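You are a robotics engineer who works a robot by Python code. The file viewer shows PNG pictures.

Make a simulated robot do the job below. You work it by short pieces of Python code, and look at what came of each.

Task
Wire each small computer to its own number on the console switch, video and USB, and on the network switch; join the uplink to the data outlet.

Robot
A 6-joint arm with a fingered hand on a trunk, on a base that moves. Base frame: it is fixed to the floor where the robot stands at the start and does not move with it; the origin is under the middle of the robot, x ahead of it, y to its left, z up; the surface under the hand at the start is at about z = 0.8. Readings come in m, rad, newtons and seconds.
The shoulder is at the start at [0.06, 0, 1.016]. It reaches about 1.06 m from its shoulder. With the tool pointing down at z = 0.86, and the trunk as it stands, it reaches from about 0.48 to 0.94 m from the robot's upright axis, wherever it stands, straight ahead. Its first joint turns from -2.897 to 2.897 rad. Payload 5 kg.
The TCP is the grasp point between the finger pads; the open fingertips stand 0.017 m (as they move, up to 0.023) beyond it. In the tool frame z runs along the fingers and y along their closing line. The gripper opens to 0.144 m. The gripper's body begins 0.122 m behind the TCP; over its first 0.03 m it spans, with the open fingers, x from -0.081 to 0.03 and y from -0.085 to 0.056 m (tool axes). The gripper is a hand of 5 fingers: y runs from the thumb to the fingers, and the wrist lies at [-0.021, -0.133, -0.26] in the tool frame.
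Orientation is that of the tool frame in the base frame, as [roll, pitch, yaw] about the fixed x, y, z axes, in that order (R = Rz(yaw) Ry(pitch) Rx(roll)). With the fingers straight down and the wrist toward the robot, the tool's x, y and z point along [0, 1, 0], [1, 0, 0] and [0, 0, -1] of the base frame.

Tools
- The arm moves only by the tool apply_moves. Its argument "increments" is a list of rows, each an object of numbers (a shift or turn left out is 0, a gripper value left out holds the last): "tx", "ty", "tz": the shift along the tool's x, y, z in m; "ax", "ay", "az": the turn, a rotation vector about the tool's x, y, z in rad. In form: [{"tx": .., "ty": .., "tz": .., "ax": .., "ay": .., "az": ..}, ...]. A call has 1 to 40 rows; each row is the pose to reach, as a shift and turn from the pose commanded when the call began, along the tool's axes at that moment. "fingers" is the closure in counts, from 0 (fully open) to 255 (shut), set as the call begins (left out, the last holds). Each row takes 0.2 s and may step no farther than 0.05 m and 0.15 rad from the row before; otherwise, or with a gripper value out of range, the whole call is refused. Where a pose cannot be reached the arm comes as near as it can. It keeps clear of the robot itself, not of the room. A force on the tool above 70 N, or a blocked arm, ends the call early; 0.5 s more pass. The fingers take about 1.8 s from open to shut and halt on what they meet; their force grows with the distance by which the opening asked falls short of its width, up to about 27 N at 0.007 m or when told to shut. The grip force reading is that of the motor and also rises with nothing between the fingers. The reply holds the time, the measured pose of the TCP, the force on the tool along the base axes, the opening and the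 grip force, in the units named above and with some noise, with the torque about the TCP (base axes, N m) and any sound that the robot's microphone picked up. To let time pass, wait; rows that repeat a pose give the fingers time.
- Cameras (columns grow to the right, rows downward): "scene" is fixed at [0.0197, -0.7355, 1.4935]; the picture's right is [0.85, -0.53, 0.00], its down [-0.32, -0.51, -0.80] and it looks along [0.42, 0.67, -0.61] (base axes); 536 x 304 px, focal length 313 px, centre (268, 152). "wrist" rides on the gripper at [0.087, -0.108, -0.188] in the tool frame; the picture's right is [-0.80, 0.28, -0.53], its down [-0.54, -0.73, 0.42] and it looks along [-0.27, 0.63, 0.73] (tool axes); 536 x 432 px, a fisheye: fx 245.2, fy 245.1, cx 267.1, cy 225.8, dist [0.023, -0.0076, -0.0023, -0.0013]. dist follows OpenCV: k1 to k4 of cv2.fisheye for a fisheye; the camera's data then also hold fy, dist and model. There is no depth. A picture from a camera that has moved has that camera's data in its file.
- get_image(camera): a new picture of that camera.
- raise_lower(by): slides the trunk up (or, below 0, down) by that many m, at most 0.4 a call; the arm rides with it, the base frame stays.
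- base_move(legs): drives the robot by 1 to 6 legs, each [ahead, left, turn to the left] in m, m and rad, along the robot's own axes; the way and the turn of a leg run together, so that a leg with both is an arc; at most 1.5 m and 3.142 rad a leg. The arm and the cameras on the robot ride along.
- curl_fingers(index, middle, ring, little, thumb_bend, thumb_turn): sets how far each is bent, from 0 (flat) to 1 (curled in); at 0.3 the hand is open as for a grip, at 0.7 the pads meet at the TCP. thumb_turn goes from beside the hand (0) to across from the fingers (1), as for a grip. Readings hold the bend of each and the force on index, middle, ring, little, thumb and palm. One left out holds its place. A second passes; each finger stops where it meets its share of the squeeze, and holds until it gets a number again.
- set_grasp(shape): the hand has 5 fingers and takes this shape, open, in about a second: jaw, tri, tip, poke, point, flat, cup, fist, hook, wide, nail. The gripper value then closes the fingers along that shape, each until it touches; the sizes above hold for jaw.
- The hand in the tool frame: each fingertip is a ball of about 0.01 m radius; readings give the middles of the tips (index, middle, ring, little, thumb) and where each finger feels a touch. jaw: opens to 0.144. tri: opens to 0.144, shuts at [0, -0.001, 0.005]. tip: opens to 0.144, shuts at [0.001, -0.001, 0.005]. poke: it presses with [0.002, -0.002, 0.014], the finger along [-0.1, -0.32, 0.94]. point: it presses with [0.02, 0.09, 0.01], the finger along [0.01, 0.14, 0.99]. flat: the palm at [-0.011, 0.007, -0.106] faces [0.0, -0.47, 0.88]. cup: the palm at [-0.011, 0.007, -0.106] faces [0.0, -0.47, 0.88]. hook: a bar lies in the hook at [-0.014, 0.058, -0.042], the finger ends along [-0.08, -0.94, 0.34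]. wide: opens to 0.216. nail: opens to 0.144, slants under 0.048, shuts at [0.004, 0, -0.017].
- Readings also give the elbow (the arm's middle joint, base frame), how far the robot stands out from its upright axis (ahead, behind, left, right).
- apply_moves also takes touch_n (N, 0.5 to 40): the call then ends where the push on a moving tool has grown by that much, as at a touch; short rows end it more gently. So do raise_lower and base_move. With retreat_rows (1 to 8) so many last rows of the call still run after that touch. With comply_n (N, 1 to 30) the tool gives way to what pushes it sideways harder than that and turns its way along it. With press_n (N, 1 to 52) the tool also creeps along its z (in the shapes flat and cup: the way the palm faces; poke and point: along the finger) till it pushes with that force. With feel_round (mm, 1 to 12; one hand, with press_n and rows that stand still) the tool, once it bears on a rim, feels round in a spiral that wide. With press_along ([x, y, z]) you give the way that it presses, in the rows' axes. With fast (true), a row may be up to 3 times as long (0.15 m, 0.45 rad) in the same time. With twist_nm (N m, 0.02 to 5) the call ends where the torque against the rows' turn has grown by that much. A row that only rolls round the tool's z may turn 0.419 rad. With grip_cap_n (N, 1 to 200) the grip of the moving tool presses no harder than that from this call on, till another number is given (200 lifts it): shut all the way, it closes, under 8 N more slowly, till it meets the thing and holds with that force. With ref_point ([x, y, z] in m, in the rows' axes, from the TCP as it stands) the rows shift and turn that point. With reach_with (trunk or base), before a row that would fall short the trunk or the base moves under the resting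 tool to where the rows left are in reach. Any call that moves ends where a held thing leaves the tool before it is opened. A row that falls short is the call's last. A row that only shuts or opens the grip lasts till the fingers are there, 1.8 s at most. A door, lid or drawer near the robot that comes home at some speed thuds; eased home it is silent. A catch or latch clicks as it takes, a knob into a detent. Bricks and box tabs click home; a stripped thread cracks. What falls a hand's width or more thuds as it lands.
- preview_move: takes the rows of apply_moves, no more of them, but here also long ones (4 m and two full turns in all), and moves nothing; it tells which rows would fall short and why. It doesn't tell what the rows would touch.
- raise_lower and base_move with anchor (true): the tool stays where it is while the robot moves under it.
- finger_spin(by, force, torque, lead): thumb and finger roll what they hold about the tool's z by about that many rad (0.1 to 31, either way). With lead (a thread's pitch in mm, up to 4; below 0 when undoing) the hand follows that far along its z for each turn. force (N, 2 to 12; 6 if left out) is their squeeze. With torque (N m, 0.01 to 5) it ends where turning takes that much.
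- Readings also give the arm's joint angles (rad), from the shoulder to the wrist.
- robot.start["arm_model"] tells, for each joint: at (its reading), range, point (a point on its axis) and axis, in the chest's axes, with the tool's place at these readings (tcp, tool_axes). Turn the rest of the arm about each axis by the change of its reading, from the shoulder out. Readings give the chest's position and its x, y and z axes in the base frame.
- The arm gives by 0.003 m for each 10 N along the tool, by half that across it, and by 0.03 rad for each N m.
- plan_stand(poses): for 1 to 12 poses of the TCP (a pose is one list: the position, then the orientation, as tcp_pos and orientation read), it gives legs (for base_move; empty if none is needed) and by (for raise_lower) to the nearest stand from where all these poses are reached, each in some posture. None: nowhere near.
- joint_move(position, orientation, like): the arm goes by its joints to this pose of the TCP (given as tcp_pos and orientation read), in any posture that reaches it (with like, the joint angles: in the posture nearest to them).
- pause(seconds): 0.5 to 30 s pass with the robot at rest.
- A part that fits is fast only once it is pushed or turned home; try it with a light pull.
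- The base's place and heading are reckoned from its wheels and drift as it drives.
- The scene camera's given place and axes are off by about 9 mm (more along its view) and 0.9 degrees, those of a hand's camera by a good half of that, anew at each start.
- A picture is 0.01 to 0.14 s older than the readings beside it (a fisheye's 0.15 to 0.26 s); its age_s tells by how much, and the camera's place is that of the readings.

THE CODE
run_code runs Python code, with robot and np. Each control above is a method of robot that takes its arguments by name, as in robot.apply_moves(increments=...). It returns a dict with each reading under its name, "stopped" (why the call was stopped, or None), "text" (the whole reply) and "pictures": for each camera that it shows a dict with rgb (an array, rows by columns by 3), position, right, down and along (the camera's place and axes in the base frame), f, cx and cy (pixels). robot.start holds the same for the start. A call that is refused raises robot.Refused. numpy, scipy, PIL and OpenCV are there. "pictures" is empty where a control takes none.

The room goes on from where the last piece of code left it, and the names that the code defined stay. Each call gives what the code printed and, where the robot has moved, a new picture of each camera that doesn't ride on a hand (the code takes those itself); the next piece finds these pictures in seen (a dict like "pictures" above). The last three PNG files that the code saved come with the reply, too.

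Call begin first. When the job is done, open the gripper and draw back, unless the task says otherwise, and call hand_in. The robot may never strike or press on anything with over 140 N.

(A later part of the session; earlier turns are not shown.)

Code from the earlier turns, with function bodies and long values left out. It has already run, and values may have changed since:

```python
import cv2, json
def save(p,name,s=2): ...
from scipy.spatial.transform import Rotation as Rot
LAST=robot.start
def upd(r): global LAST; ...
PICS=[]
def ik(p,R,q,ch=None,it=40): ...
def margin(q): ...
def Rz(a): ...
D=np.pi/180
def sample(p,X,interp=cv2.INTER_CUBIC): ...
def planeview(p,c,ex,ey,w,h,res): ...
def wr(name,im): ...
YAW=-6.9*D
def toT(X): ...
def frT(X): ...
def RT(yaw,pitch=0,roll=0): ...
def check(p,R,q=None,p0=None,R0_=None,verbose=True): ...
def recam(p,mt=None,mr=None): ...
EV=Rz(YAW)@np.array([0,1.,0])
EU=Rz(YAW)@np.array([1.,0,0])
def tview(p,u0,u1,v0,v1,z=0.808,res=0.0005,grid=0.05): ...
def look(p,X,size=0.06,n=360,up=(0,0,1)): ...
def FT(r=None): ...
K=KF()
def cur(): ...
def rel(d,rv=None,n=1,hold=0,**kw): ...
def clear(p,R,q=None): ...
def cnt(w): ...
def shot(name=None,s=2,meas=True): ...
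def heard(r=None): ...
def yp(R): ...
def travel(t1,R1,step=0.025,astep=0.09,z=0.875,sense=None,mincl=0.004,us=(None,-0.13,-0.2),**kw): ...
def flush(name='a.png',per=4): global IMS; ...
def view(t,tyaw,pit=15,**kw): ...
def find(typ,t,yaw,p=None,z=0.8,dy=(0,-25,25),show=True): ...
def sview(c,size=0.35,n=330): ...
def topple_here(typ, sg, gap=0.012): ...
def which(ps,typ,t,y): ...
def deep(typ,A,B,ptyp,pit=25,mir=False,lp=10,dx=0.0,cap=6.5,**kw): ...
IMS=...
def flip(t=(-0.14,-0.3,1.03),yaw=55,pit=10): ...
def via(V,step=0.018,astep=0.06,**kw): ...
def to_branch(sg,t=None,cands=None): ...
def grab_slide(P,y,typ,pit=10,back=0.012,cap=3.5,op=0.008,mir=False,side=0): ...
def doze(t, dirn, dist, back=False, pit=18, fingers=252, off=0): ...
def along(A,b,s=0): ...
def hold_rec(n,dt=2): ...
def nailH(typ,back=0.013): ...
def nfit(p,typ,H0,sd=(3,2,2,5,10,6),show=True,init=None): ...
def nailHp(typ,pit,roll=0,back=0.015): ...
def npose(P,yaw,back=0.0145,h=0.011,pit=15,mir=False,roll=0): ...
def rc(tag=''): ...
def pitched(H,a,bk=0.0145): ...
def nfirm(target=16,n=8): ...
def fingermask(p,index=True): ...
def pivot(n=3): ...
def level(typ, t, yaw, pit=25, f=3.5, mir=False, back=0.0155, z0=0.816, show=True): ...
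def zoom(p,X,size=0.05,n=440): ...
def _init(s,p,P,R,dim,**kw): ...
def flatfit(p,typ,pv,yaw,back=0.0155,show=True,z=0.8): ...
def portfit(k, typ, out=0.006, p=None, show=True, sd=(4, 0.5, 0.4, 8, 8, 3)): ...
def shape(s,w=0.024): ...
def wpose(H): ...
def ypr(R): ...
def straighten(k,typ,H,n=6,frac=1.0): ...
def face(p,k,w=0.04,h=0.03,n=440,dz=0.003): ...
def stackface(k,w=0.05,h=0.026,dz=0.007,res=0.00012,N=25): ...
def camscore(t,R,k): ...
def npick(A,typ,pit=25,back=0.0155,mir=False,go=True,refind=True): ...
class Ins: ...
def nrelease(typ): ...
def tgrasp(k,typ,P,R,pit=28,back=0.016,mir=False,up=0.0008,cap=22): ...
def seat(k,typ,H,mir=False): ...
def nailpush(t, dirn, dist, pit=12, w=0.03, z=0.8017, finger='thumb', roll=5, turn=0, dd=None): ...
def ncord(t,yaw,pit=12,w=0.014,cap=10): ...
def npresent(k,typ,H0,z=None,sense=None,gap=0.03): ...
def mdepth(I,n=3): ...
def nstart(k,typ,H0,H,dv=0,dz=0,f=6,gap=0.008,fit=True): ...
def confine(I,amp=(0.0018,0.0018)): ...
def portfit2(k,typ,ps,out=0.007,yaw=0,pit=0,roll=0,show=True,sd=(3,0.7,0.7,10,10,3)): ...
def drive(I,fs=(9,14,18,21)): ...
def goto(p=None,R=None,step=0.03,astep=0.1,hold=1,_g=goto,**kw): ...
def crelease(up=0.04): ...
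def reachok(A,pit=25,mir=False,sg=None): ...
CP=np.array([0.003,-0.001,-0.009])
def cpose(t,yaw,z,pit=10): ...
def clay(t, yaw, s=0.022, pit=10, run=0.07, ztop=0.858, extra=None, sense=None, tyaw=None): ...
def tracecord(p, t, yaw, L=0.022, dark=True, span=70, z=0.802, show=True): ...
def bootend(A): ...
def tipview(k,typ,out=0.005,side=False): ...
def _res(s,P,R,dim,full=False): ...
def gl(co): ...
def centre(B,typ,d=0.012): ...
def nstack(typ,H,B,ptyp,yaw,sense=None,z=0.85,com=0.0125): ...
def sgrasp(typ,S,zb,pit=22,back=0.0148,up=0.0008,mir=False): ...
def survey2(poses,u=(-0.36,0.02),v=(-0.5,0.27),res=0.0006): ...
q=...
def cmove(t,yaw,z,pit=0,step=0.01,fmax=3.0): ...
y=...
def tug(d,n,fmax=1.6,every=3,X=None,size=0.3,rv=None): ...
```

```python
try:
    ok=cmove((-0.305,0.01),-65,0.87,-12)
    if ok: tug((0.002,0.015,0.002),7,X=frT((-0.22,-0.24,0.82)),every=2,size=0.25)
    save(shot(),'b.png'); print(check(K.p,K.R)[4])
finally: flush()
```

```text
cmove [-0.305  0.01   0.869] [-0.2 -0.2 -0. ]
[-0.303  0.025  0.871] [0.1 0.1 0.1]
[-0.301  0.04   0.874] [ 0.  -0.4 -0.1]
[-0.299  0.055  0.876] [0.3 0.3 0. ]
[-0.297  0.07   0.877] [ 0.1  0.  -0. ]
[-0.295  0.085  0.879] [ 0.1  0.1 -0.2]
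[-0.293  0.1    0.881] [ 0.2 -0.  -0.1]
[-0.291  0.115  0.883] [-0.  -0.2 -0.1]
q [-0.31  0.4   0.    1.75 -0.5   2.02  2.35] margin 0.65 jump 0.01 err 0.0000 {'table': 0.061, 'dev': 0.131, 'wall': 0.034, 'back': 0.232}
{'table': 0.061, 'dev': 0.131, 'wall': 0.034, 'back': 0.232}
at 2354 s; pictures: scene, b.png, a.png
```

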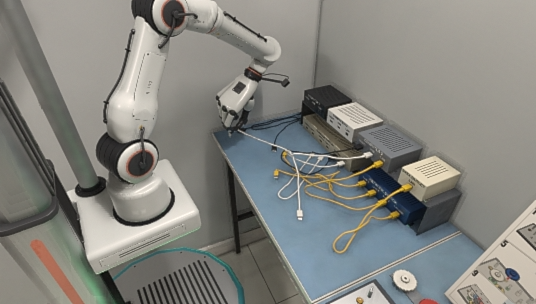

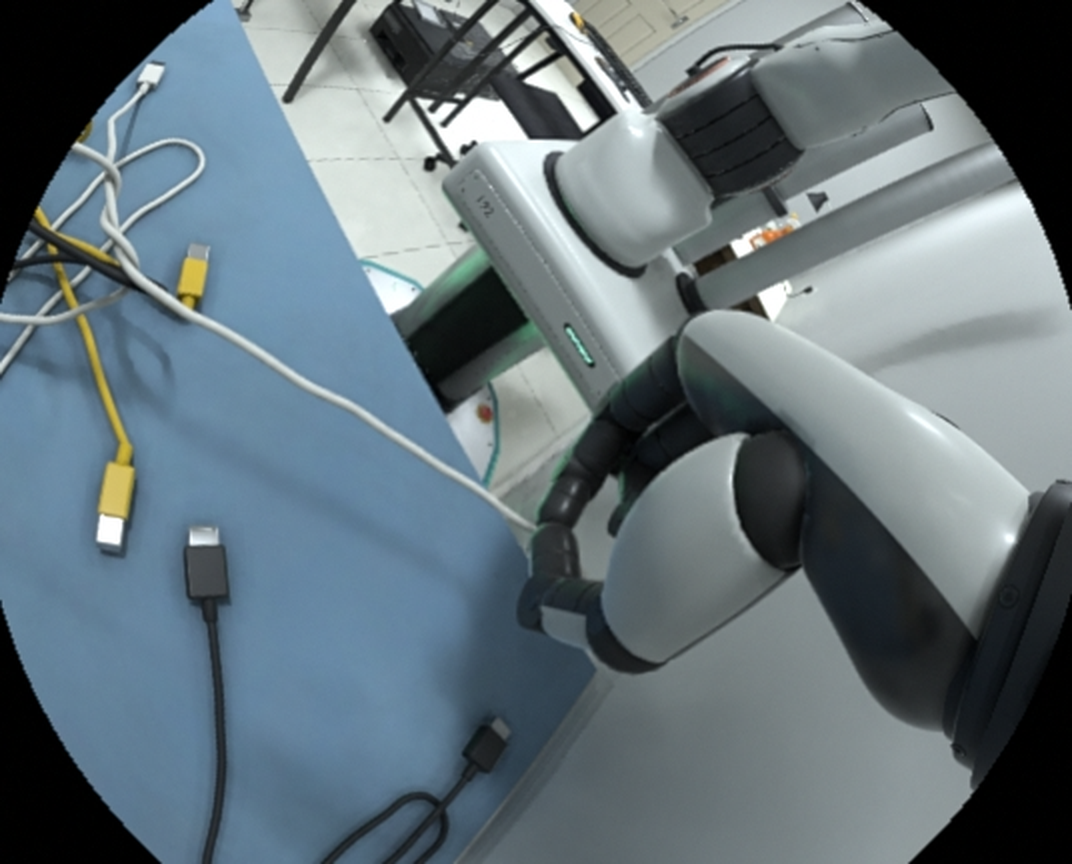

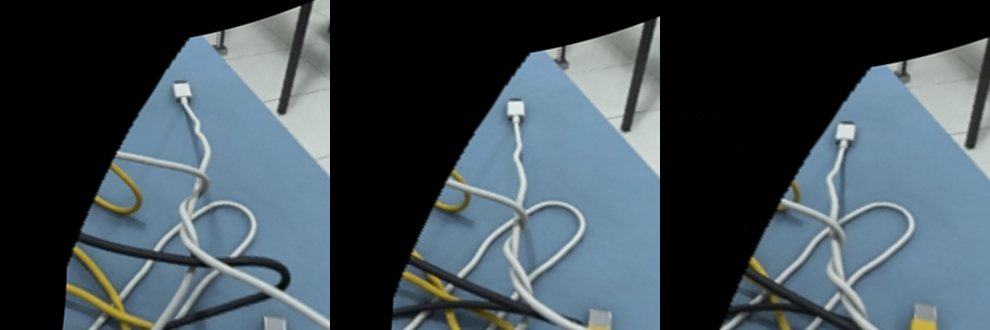

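```python
try:
    sview((-0.17,-0.13,0.84),0.4,330)
    tug((-0.004,0.007,0.008),4,X=frT((-0.2,-0.10,0.85)),every=2,size=0.25); tug((-0.008,0.0,0.012),6,X=frT((-0.2,-0.10,0.86)),every=2,size=0.3)
    save(shot(),'b.png'); print(check(K.p,K.R)[4]); sview((-0.17,-0.13,0.84),0.4,330)
finally: flush()
```

```text
[-0.295  0.122  0.891] [ 0.2 -0.8  0. ]
[-0.299  0.129  0.899] [ 0.3 -1.  -0. ]
[-0.303  0.136  0.908] [ 0.4 -0.6 -0.1]
[-0.307  0.143  0.916] [ 0.7 -0.9 -0.1]
[-0.316  0.143  0.927] [ 0.8 -0.8  0. ]
[-0.323  0.143  0.939] [ 0.3 -0.5 -0.5]
[-0.331  0.143  0.951] [ 0.5 -0.6  0.1]
[-0.339  0.143  0.963] [ 0.7 -1.1 -0.2]
[-0.347  0.143  0.975] [ 0.3 -1.  -0.4]
[-0.355  0.143  0.987] [ 0.6 -0.7 -0.3]
q [-0.41  0.18  0.    1.79 -0.59  2.28  2.33] margin 0.58 jump 0.01 err 0.0000 {'table': 0.165, 'dev': 0.243, 'wall': 0.007, 'back': 0.297}
{'table': 0.165, 'dev': 0.243, 'wall': 0.007, 'back': 0.297}
at 2370 s; pictures: scene, b.png, a.png
```

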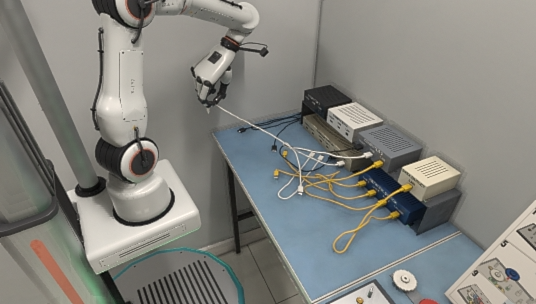

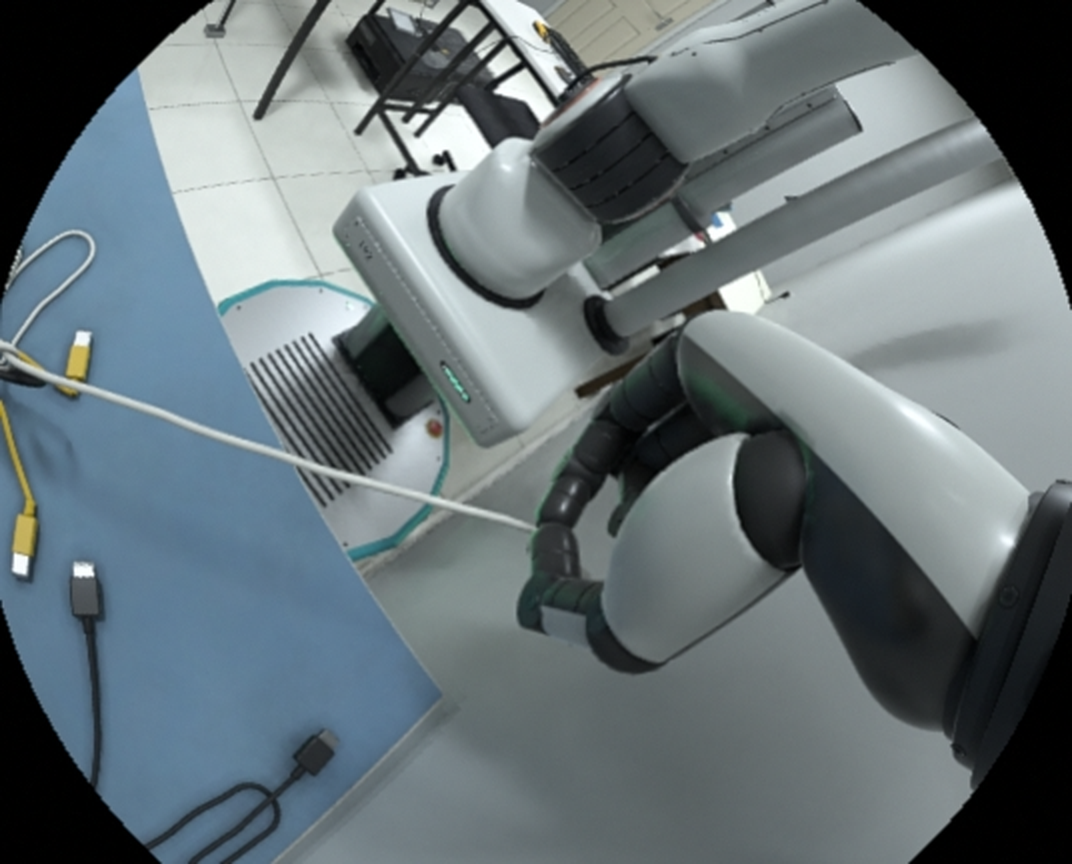

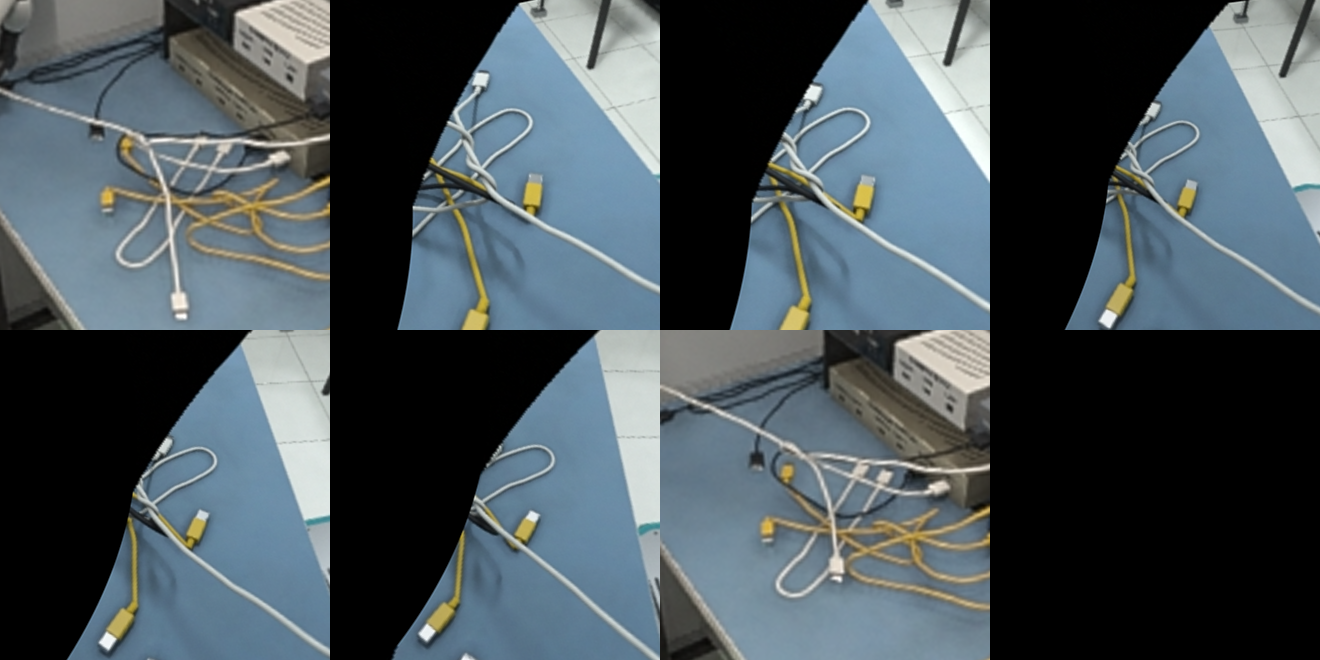

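```python
try:
    cmove((-0.33,0.135),-65,0.92,-12); cmove((-0.305,0.135),-62,0.865,-8)
    for a,z in ((0.9,0.852),(0.75,0.838),(0.55,0.824),(0.35,0.813),(0.15,0.807),(0,0.805)):
        g,R=cpose(np.array([-0.27,0.07])+a*np.array([-0.035,0.065]),-62,z,-5); goto(g,R,step=0.006,hold=0)
    rel((0,0,0),hold=2); crelease(0.05); travel((-0.27,0.0,0.90),RT(-10,-12),z=0.89); p=shot('c.png'); wr('b.png',tview(p,-0.36,0.0,-0.3,0.2,res=0.0005,z=0.803))
finally: flush()
```

```text
cmove [-0.33   0.135  0.92 ] [-0.3  0.2 -0.4]
Traceback (most recent call last):
  File "code224", line 2, in <module>
    cmove((-0.33,0.135),-65,0.92,-12); cmove((-0.305,0.135),-62,0.865,-8)
                                       ~~~~~^^^^^^^^^^^^^^^^^^^^^^^^^^^^^
  File "code219", line 2, in cmove
    g,R=cpose(t,yaw,z,pit); q,m,j,e,cl=check(g,R,verbose=False); assert m>0.03 and j<0.36 and cl['dev']>0.003 and cl['wall']>0.0,(q,m,j,cl)
                                                                        ^^^^^^^^^^^^^^^^^^^^^^^^^^^^^^^^^^^^^^^^^^^^^^^^^^^^^^^^
AssertionError: (array([-0.3987,  0.4205,  0.    ,  1.7687, -0.5021,  1.95  ,  2.4537]), np.float64(0.5483068239731104), np.float64(0.03055714912227314), {'table': 0.043, 'dev': 0.142, 'wall': -0.007, 'back': 0.256})
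at 2374 s; pictures: scene
```

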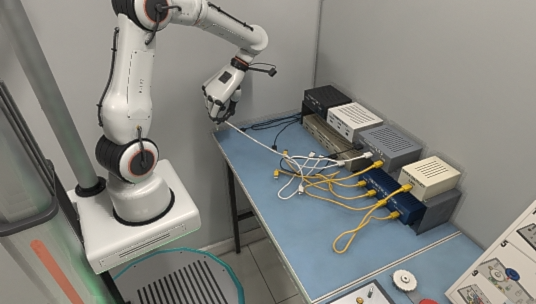

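```python
try:
    cmove((-0.305,0.125),-68,0.865,-12)
    for a,z in ((0.9,0.852),(0.75,0.838),(0.55,0.824),(0.35,0.813),(0.15,0.808),(0,0.806)):
        g,R=cpose(np.array([-0.275,0.065])+a*np.array([-0.03,0.06]),-66,z,-8); goto(g,R,step=0.006,hold=0)
    rel((0,0,0),hold=2); crelease(0.05); travel((-0.29,-0.03,0.90),RT(-10,-12),z=0.89); p=shot('c.png'); wr('b.png',tview(p,-0.36,0.0,-0.3,0.2,res=0.0005,z=0.803))
finally: flush()
```

```text
cmove [-0.304  0.125  0.866] [-0.  -0.  -0.3]
at 2391 s; pictures: scene, c.png, b.png
```

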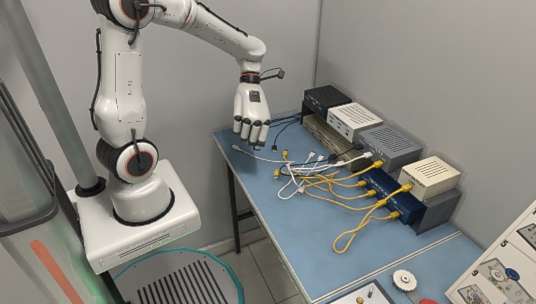

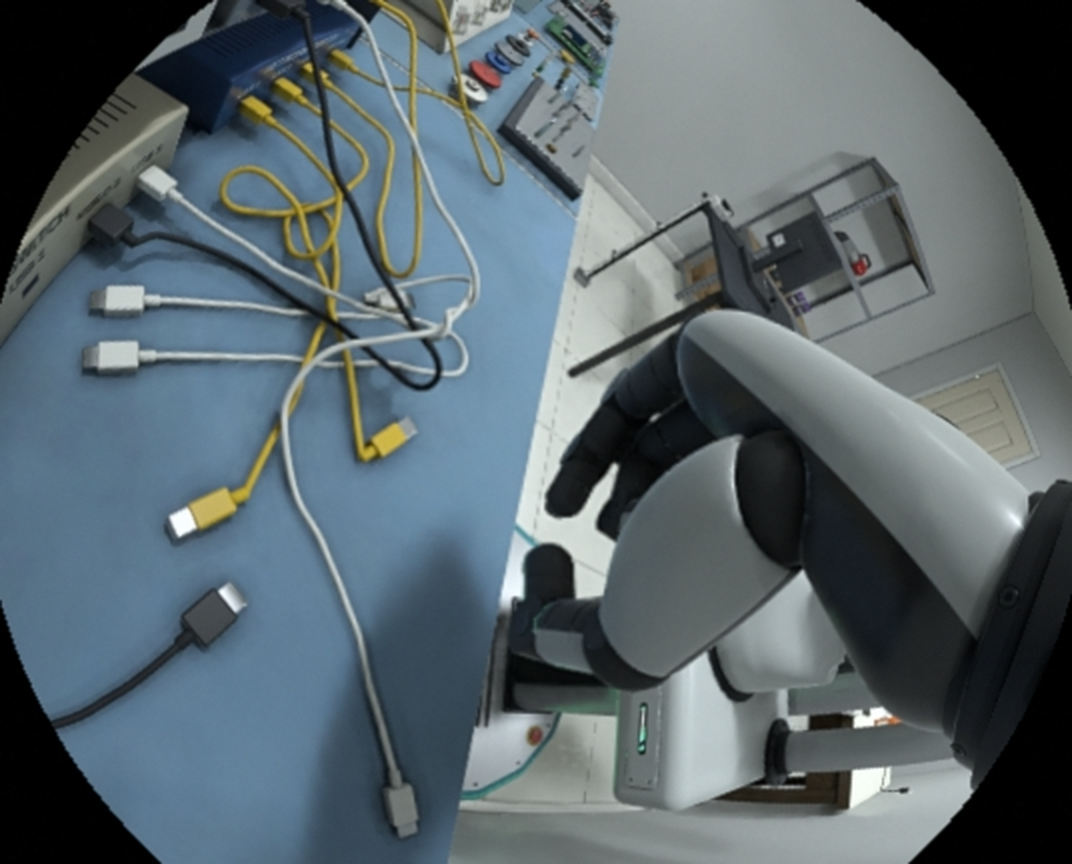

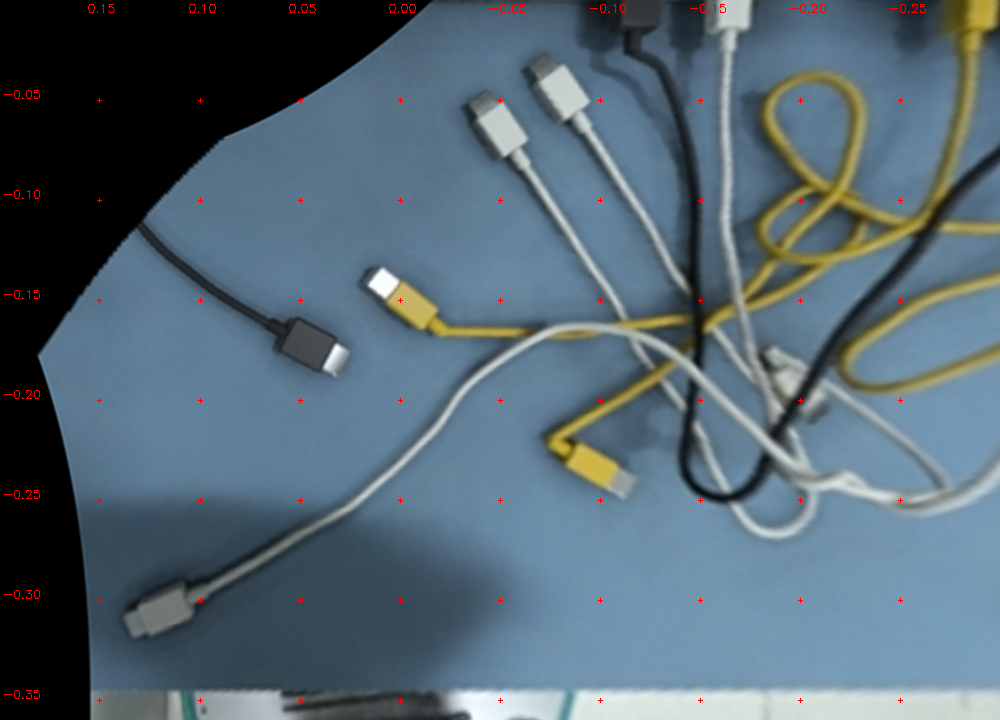

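```python
def cordnear(p,t,yaw,z=0.802,r=0.012,span=30,show=True):
    best=[]
    for a in np.arange(-span,span+1,4.0):
        d=np.array([np.cos((yaw+a)*D),np.sin((yaw+a)*D)]); n=np.array([-d[1],d[0]])
        for o in np.arange(-r,r+1e-4,0.0007):
            P=np.array(t)+n*o+np.linspace(-0.013,0.013,10)[:,None]*d
            def val(Q): return sample(p,np.array([frT((q[0],q[1],z)) for q in Q])).astype(float).reshape(-1,3)
            best.append((np.linalg.norm((val(P)-(val(P+n*0.005)+val(P-n*0.005))/2).mean(0)),a,o))
    sc,a,o=max(best); d=np.array([np.cos((yaw+a)*D),np.sin((yaw+a)*D)]); q=np.array(t)+np.array([-d[1],d[0]])*o; print('cord at',np.round(q,4),'heading %.0f score %.0f'%(yaw+a,sc))
    if show:
        im=planeview(recam(p),frT((q[0],q[1],z)),-EV,-EU,0.12,0.12,0.12/330*0.9999).copy(); cv2.drawMarker(im,(165,165),(255,0,0),cv2.MARKER_CROSS,8); cv2.line(im,(165,165),(int(165-d[1]*60),int(165-d[0]*60)),(0,255,0),1); IMS.append(im)
    return q,yaw+a
try:
    q,y=cordnear(p,(-0.222,-0.011),-42); ncord(q,y,pit=0,w=0.018)
    cmove((-0.25,0.03),-55,0.835,-12); cmove((-0.285,0.075),-62,0.85,-12); tug((-0.008,0.013,0.002),5,X=frT((-0.2,-0.10,0.85)),every=5,size=0.3); save(shot(),'b.png'); sview((-0.17,-0.1,0.84),0.4,330)
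finally: flush()
```

```text
cord at [-0.2221 -0.0111] heading -44 score 154
ball h 10.7
cord w 0.0 ff 4.6 0.0 F [-1.  -1.3  4.6] None [[4.5, 8.2, -15.4], [2.7, -8.7, -17.1]]
cord up w 0.0 ff 0.1 0.1 F [-0.1  0.8 -0.3] None [[5.0, 7.5, -14.9], [2.4, -10.5, -16.4]]
cmove [-0.25   0.03   0.835] [ 0.4 -0.3  0.2]
cmove [-0.285  0.076  0.851] [0.  0.1 0.2]
[-0.293  0.089  0.853] [-0.3  0.3 -0.2]
[-0.301  0.101  0.854] [ 0.4 -0.5 -0.4]
[-0.309  0.114  0.856] [ 0.1 -0.1 -0.2]
[-0.317  0.127  0.858] [ 0.4 -0.4 -0.2]
[-0.325  0.14   0.86 ] [ 0.4 -0.8 -0.2]
at 2421 s; pictures: scene, b.png, a.png
```

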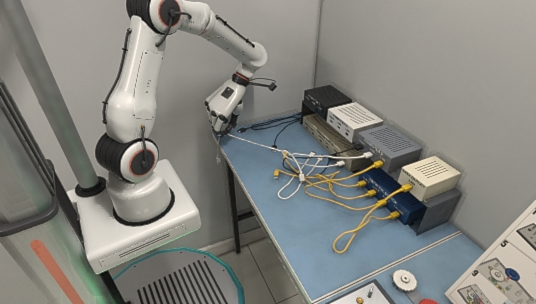

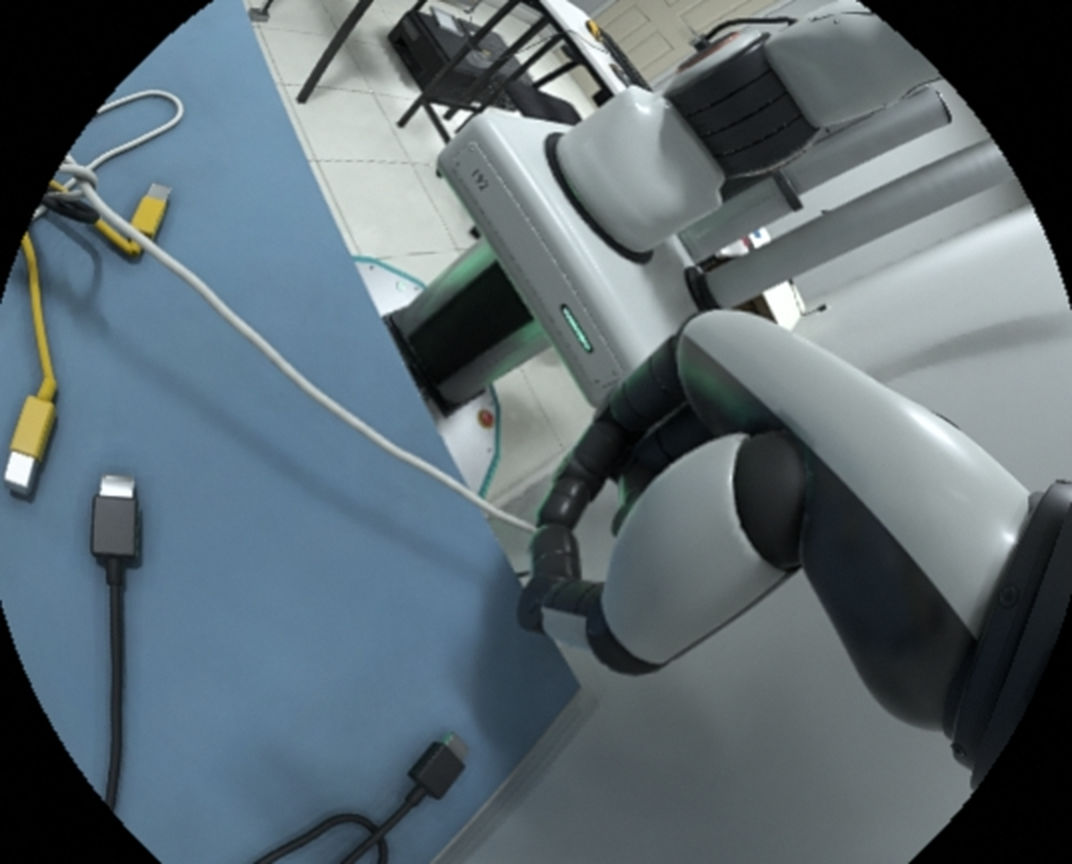

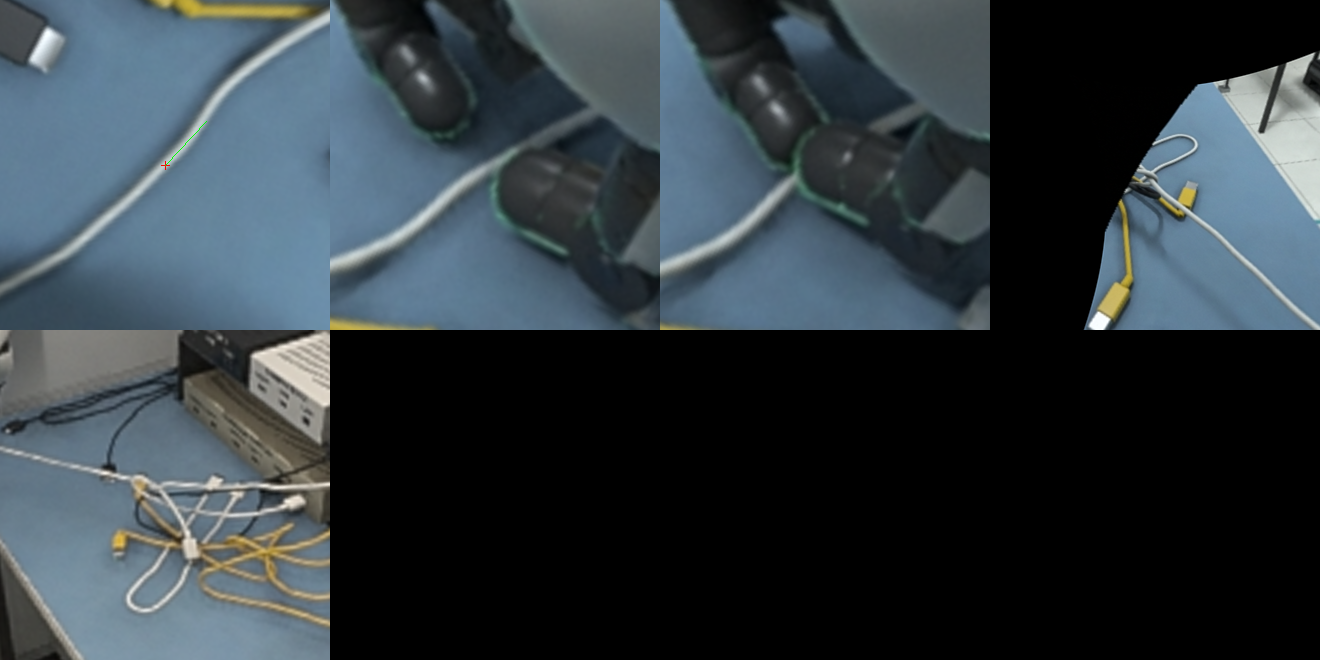

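```python
try:
    cmove((-0.335,0.14),-75,0.865,-12); tug((-0.013,0.0,0.003),5); sview((-0.22,-0.03,0.84),0.55,330); save(shot(),'b.png'); print(check(K.p,K.R))
finally: flush()
```

```text
cmove [-0.335  0.14   0.865] [ 0.6 -0.7 -0.3]
[-0.348  0.14   0.868] [ 0.4 -1.4  0.2]
[-0.36   0.14   0.872] [ 0.4 -1.  -0. ]
[-0.374  0.14   0.875] [ 0.3 -0.5 -0.2]
[-0.387  0.14   0.877] [ 0.5 -0.3  0.1]
[-0.4   0.14  0.88] [ 0.6 -0.4 -0. ]
q [-0.41  0.17  0.    2.08 -0.23  1.81  2.65] margin 0.35 jump 0.00 err 0.0000 {'table': 0.058, 'dev': 0.245, 'wall': 0.031, 'back': 0.338}
(array([-0.4066,  0.1717,  0.    ,  2.0751, -0.2314,  1.8063,  2.6478]), np.float64(0.3541827302687146), np.float64(0.003305687700481813), np.float64(1.6756231140804689e-06), {'table': 0.058, 'dev': 0.245, 'wall': 0.031, 'back': 0.338})
at 2430 s; pictures: scene, b.png, a.png
```

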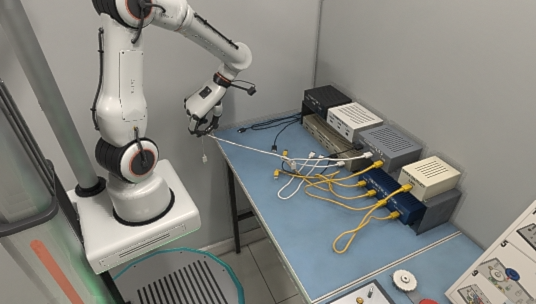

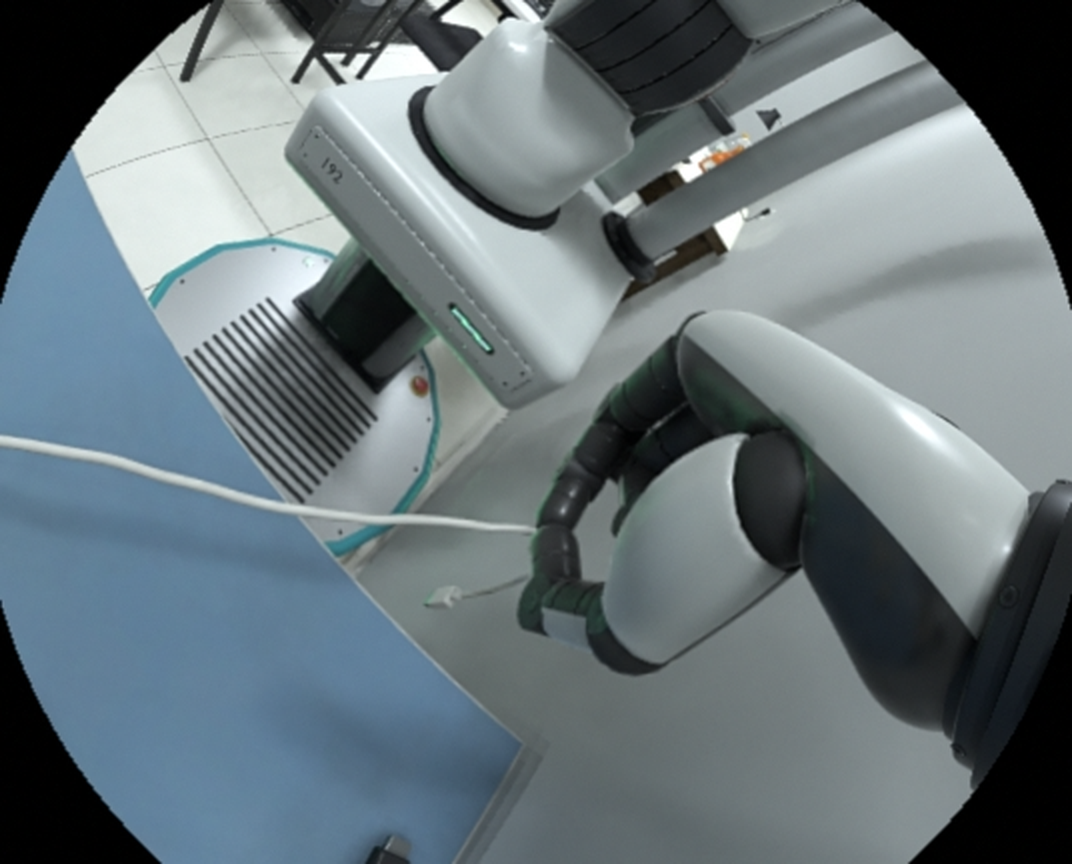

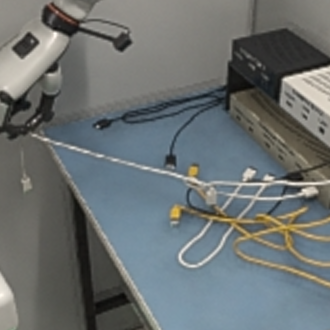

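```python
try:
    for i in range(3):
        ok=tug((-0.008,0.003,0.009),3,fmax=2.3); sview((-0.18,-0.12,0.85),0.3,330); print(heard())
        if not ok: break
    print(check(K.p,K.R)[4])
finally: flush()
```

```text
[-0.408  0.143  0.889] [ 0.4 -0.4 -0.6]
[-0.416  0.146  0.898] [ 0.7 -0.5  0. ]
[-0.424  0.149  0.908] [ 1.2 -1.   0. ]
[]
[-0.432  0.152  0.916] [ 0.4 -0.4  0. ]
[-0.44   0.156  0.925] [ 0.  -0.3 -0.4]
[-0.448  0.158  0.934] [-0.1  0.5  0.4]
[]
[-0.456  0.162  0.944] [0.1 0.2 0. ]
[-0.464  0.165  0.952] [ 0.1 -0.2  0. ]
[-0.472  0.168  0.961] [-0.1  0.3  0. ]
[]
q [-0.56 -0.06  0.    2.12 -0.24  1.98  2.75] margin 0.26 jump 0.01 err 0.0000 {'table': 0.139, 'dev': 0.341, 'wall': 0.003, 'back': 0.411}
{'table': 0.139, 'dev': 0.341, 'wall': 0.003, 'back': 0.411}
at 2443 s; pictures: scene, a.png
```

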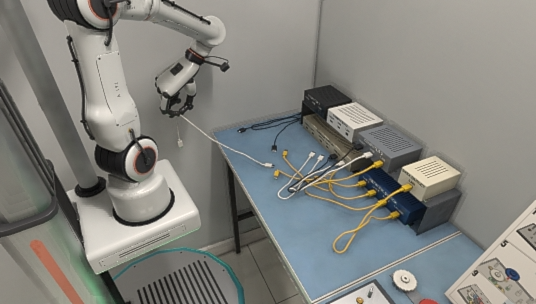

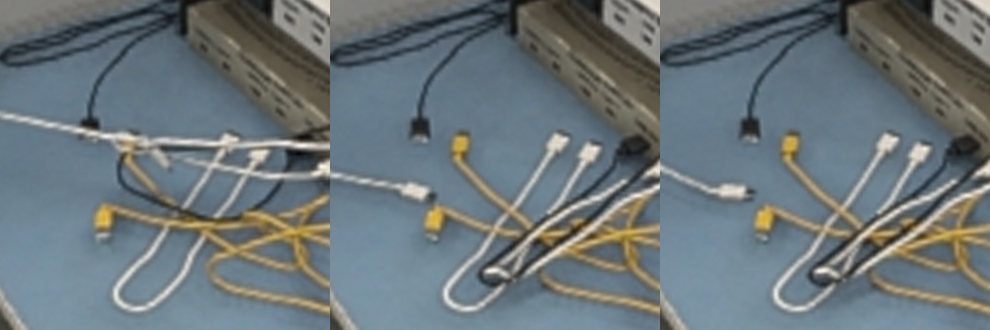

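```python
try:
    cmove((-0.40,0.10),-70,1.02,-10,step=0.015,fmax=4); cmove((-0.32,0.02),-65,1.11,-5,step=0.015,fmax=4); cmove((-0.29,-0.03),-60,1.175,0,step=0.012,fmax=4); sview((-0.28,-0.03,0.95),0.55,330)
    cmove((-0.295,-0.235),-50,1.175,0,step=0.012,fmax=4); upd(robot.pause(seconds=2)); sview((-0.29,-0.23,0.95),0.55,330)
finally: flush()
```

```text
cmove [-0.399  0.101  1.021] [ 0.3 -0.5  0.4]
Traceback (most recent call last):
  File "code229", line 2, in <module>
    cmove((-0.40,0.10),-70,1.02,-10,step=0.015,fmax=4); cmove((-0.32,0.02),-65,1.11,-5,step=0.015,fmax=4); cmove((-0.29,-0.03),-60,1.175,0,step=0.012,fmax=4); sview((-0.28,-0.03,0.95),0.55,330)
                                                        ~~~~~^^^^^^^^^^^^^^^^^^^^^^^^^^^^^^^^^^^^^^^^^^^^
  File "code219", line 2, in cmove
    g,R=cpose(t,yaw,z,pit); q,m,j,e,cl=check(g,R,verbose=False); assert m>0.03 and j<0.36 and cl['dev']>0.003 and cl['wall']>0.0,(q,m,j,cl)
                                                                        ^^^^^^^^^^^^^^^^^^^^^^^^^^^^^^^^^^^^^^^^^^^^^^^^^^^^^^^^
AssertionError: (array([-0.215 ,  0.0575,  0.    ,  1.6208, -1.9361,  3.52  ,  1.0695]), np.float64(-0.6577065579730905), np.float64(0.46303517032966646), {'table': 0.208, 'dev': 0.307, 'wall': 0.058, 'back': 0.261})
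at 2449 s; pictures: scene
```

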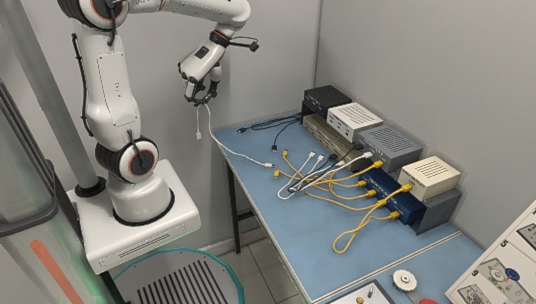

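```python
def cplan(W,ya=(-30,-15,0,15,30),pa=(-15,0,15),ra=(-15,0,15),ang0=None):
    # greedy choice of attitudes for a list of pinch points
    q=np.array(LAST['joint angles']); p0,R0_=cur(); e=Rot.from_matrix(Rz(-YAW)@R0_@np.diag([1,-1,-1])).as_euler('ZYX')/D; a0=np.array([e[0],-e[1],0.]) if ang0 is None else np.array(ang0); out=[]
    for t in W:
        best=None
        for dy in ya:
            for dp in pa:
                for dr in ra:
                    a=a0+[dy,dp,dr]; R=RT(*a); g=frT(t)-R@CP; qn,e=ik(g,R,q)
                    if e>1e-3: continue
                    sc=min(margin(qn),0.45)+min(abs(qn[5]),0.6)*0.5-0.002*(abs(dy)+abs(dp)+abs(dr))-0.001*(abs(a[1])+abs(a[2]))-0.15*np.abs(qn-q).max()
                    if min(clear(g,R,qn).values())<0.012: continue
                    if best is None or sc>best[0]: best=(sc,a,g,R,qn)
        sc,a0,g,R,qn=best; q,m,j,e,cl=check(g,R,q,p0,R0_,verbose=False); print(t,np.round(a0),np.round(q,2),round(m,2),round(j,2),min(cl.values())); p0,R0_=g,R; out.append((toT(g),R))
    return out
V=cplan([(-0.35,0.06,1.07),(-0.31,0.01,1.12),(-0.29,-0.03,1.175),(-0.29,-0.13,1.175),(-0.295,-0.235,1.175)])
```

```text
(-0.35, 0.06, 1.07) [-100.  -10.    0.] [-0.1  -0.04  0.    1.82 -0.54  2.44  2.57] 0.43 0.03 0.062
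(-0.31, 0.01, 1.12) [-100.  -10.   15.] [-0.02 -0.14  0.    1.75 -0.62  2.36  2.54] 0.38 0.02 0.139
(-0.29, -0.03, 1.175) [-115.  -10.   15.] [ 0.11 -0.11  0.    1.58 -0.7   2.55  2.57] 0.32 0.03 0.182
(-0.29, -0.13, 1.175) [-130.  -10.   15.] [ 0.39 -0.1   0.    1.57 -0.72  2.56  2.55] 0.31 0.04 0.221
(-0.295, -0.235, 1.175) [-145.  -25.   15.] [ 0.8  -0.1   0.    1.6  -0.49  2.48  2.36] 0.33 0.06 0.263
at 2449 s; pictures: none, as the robot has not moved
```

```python
try:
    via(V[:3],step=0.012,astep=0.06); sview((-0.28,-0.03,0.95),0.55,330); via([V[3],(V[4][0]+[0,0.035,0],V[4][1])],step=0.008,astep=0.05); upd(robot.pause(seconds=2)); sview((-0.29,-0.2,0.95),0.55,330)
    V=cplan([(-0.30,-0.26,1.11),(-0.31,-0.35,1.02),(-0.315,-0.43,0.945),(-0.295,-0.46,0.905),(-0.275,-0.42,0.865),(-0.27,-0.37,0.825)],ang0=(-145,-25,15))
finally: flush()
```

```text
(-0.3, -0.26, 1.11) [-145  -25   15] [ 0.85 -0.08  0.    1.74 -0.36  2.26  2.4 ] 0.37 0.03 0.259
(-0.31, -0.35, 1.02) [-145  -25   15] [ 1.    0.11  0.    1.75 -0.32  2.06  2.3 ] 0.46 0.02 0.195
(-0.315, -0.43, 0.945) [-145  -25   15] [ 1.1   0.33  0.    1.66 -0.29  1.94  2.23] 0.65 0.03 0.12
(-0.295, -0.46, 0.905) [-145  -25   15] [ 1.1   0.46  0.    1.57 -0.27  1.88  2.24] 0.76 0.03 0.08
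(-0.275, -0.42, 0.865) [-145  -25   15] [ 1.03  0.46  0.    1.68 -0.15  1.71  2.34] 0.66 0.04 0.04
Traceback (most recent call last):
  File "code231", line 3, in <module>
    V=cplan([(-0.30,-0.26,1.11),(-0.31,-0.35,1.02),(-0.315,-0.43,0.945),(-0.295,-0.46,0.905),(-0.275,-0.42,0.865),(-0.27,-0.37,0.825)],ang0=(-145,-25,15))
  File "code230", line 14, in cplan
    sc,a0,g,R,qn=best; q,m,j,e,cl=check(g,R,q,p0,R0_,verbose=False); print(t,np.round(a0),np.round(q,2),round(m,2),round(j,2),min(cl.values())); p0,R0_=g,R; out.append((toT(g),R))
    ^^^^^^^^^^^^
TypeError: cannot unpack non-iterable NoneType object
at 2463 s; pictures: scene, a.png
```

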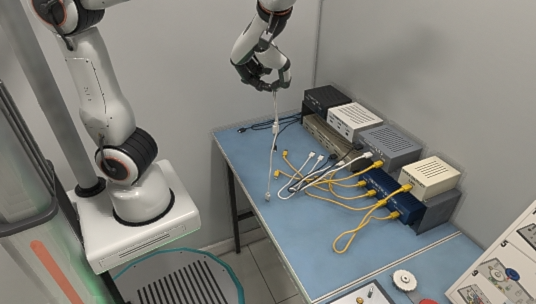

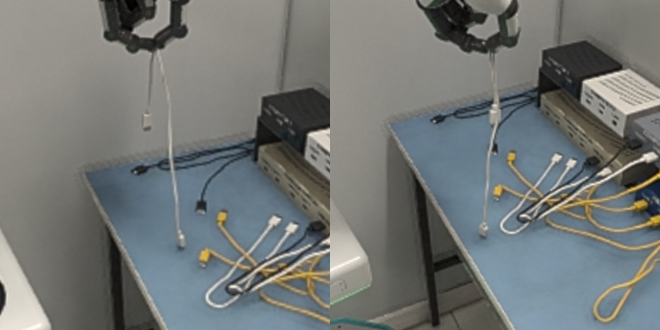

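```python
def cv_(t,a): R=RT(*a); return toT(frT(t)-R@CP),R
try:
    V=[cv_(t,(-145,-25,15)) for t in [(-0.295,-0.215,1.15),(-0.30,-0.26,1.105),(-0.305,-0.35,1.015),(-0.31,-0.43,0.94),(-0.295,-0.465,0.90)]]+[cv_((-0.27,-0.43,0.86),(-145,-20,5)),cv_((-0.26,-0.38,0.835),(-145,-15,0))]
    via(V,step=0.008); rel((0,0.015,-0.02),n=3,hold=1); rel((0,0,0),hold=3,fingers=cnt(0.02)); rel((0,0,0.07),n=5,hold=1); print(heard())
    travel((-0.27,-0.46,0.92),RT(130,0),z=0.92); p=shot('c.png'); wr('b.png',tview(p,-0.36,0.02,-0.52,0.15,res=0.0006,z=0.804))
finally: flush()
```

```text
[]
at 2495 s; pictures: scene, c.png, b.png
```

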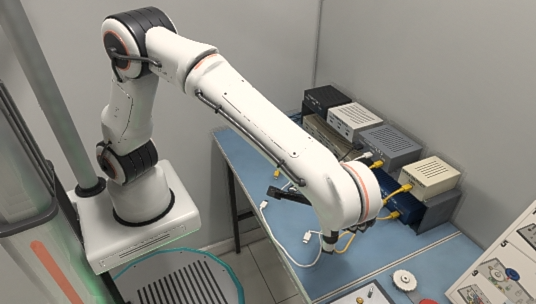

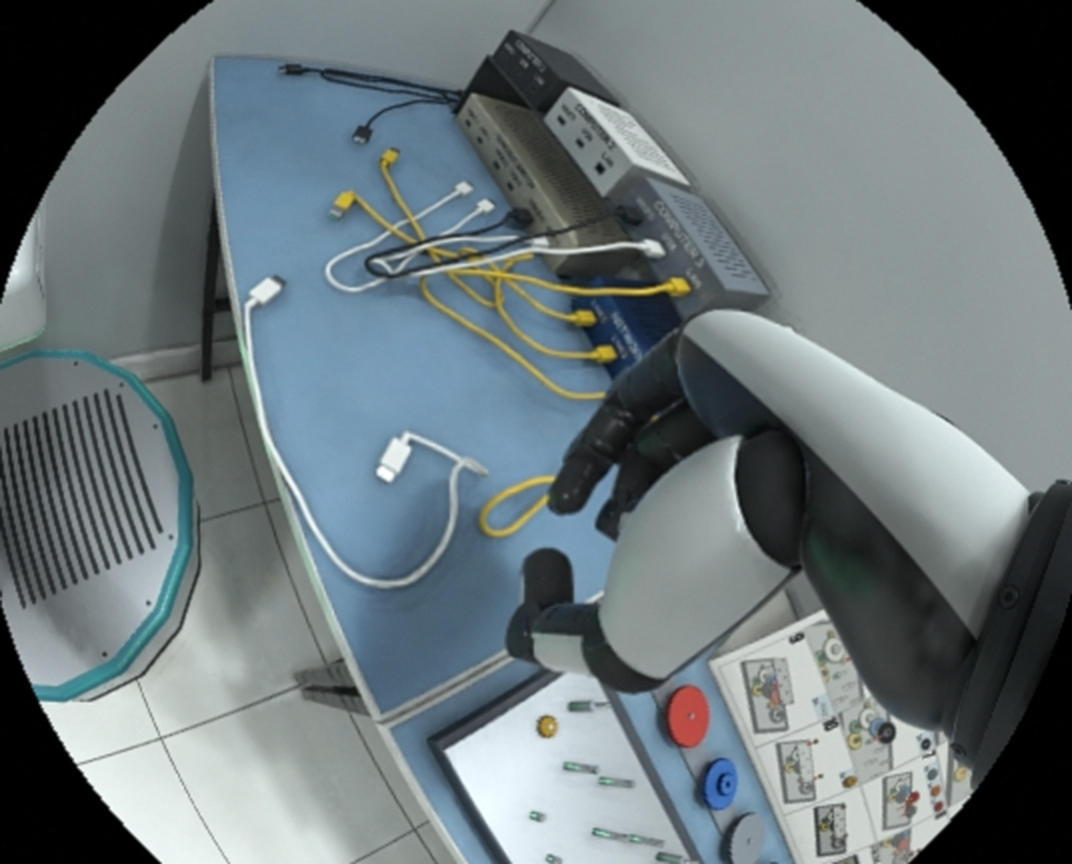

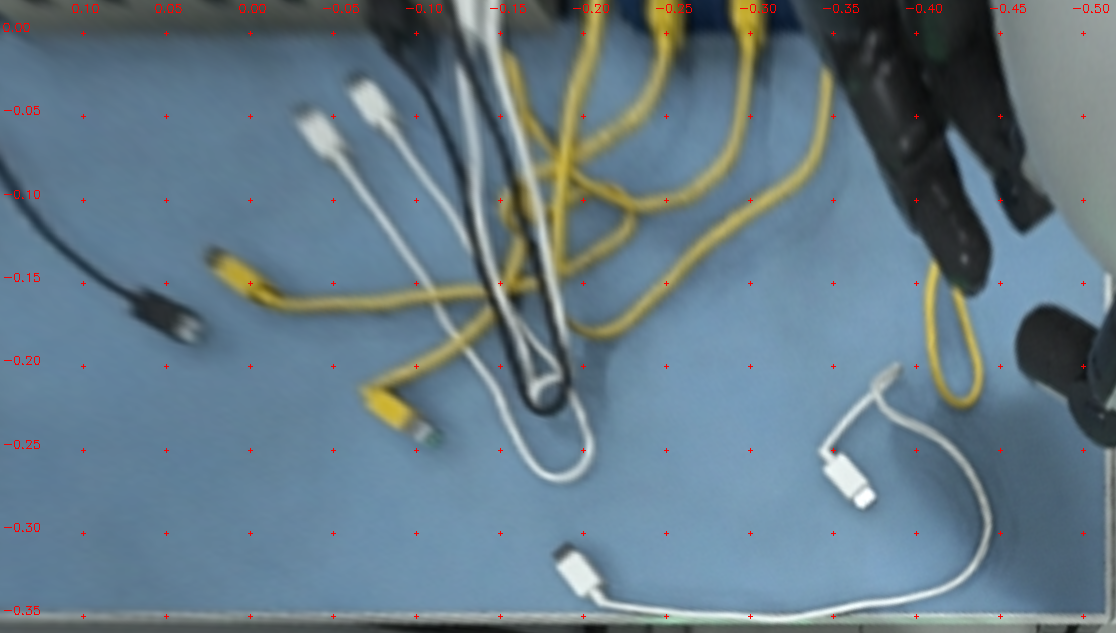

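```python
try:
    nailpush((-0.362,-0.31),12,0.05,z=0.8008); p=view((-0.24,-0.12),130,10); wr('b.png',tview(p,-0.36,0.02,-0.35,0.15,res=0.0005,z=0.804))
    Y2=find('L',(-0.235,-0.10),240,p); reachok(Y2,20); reachok(Y2,10); reachok(Y2,20,mir=True)
finally: flush()
```

```text
other nail higher by 1.5
pushed T [-0.3276 -0.3033  0.7972] F [-8.1 -0.8 -0.1] w 0.0339 ff [0.0, 6.6] tips [[3.0, 25.7, -15.3], [3.6, -29.3, -17.1]] touch [None, None, None, None, [-0.0033, -0.0222, -0.0062]] stopped in row 6: the force on the tool changed by as much as was asked; the commanded pose now lies on the row's line, as far along as the tool got
find L [-0.2355 -0.0992  0.8056] yaw 235.3 [0.24]
reach 20 (array([ 0.11,  0.68,  0.  ,  1.6 , -0.5 ,  1.92, -3.07]), np.float64(-0.07), {'table': 0.0, 'dev': 0.009, 'wall': 0.239, 'back': 0.129})
reach 10 (array([ 0.17,  0.6 ,  0.  ,  1.68, -0.36,  1.81,  3.11]), np.float64(-0.11), {'table': -0.0, 'dev': 0.035, 'wall': 0.251, 'back': 0.147})
reach 20 (array([-0.21,  0.16,  0.  ,  2.36, -1.35,  0.95,  1.44]), np.float64(0.21), {'table': 0.003, 'dev': 0.151, 'wall': 0.148, 'back': 0.284})
at 2511 s; pictures: scene, b.png, a.png
```

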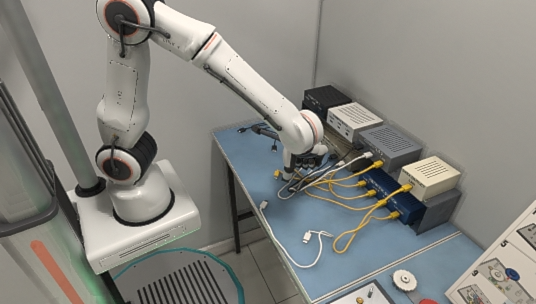

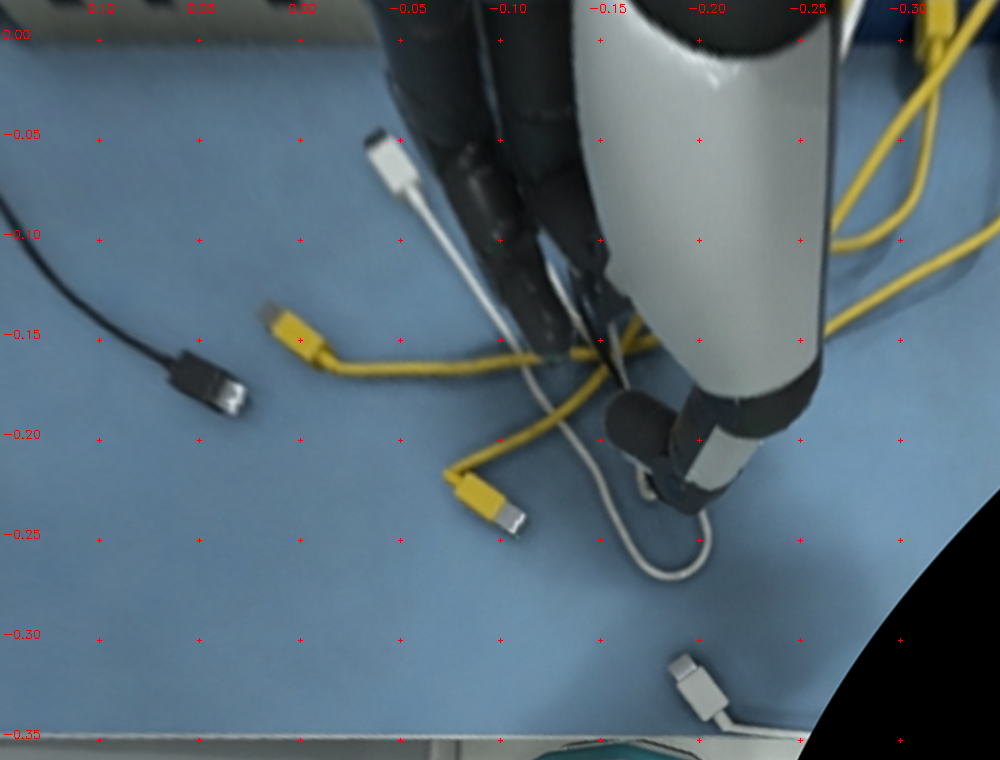

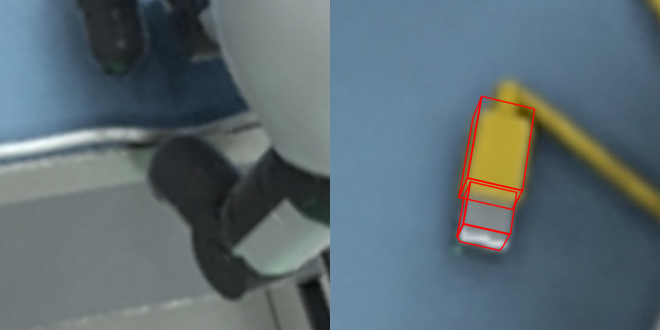

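```python
try:
    nailpush((-0.362,-0.30),12,0.05,z=0.8021); rel((0.02,-0.06,0.04),n=4,hold=1); p=shot(); wr('b.png',tview(p,-0.37,-0.15,-0.48,-0.1,res=0.0005,z=0.804))
finally: flush()
```

```text
other nail higher by 0.7
pushed T [-0.2944 -0.2871  0.7969] F [-0.6  0.1 -0.5] w 0.0296 ff [0.0, 0.0] tips [[2.8, 25.3, -15.2], [3.2, -26.7, -18.7]] touch None
at 2525 s; pictures: scene, b.png, a.png
```

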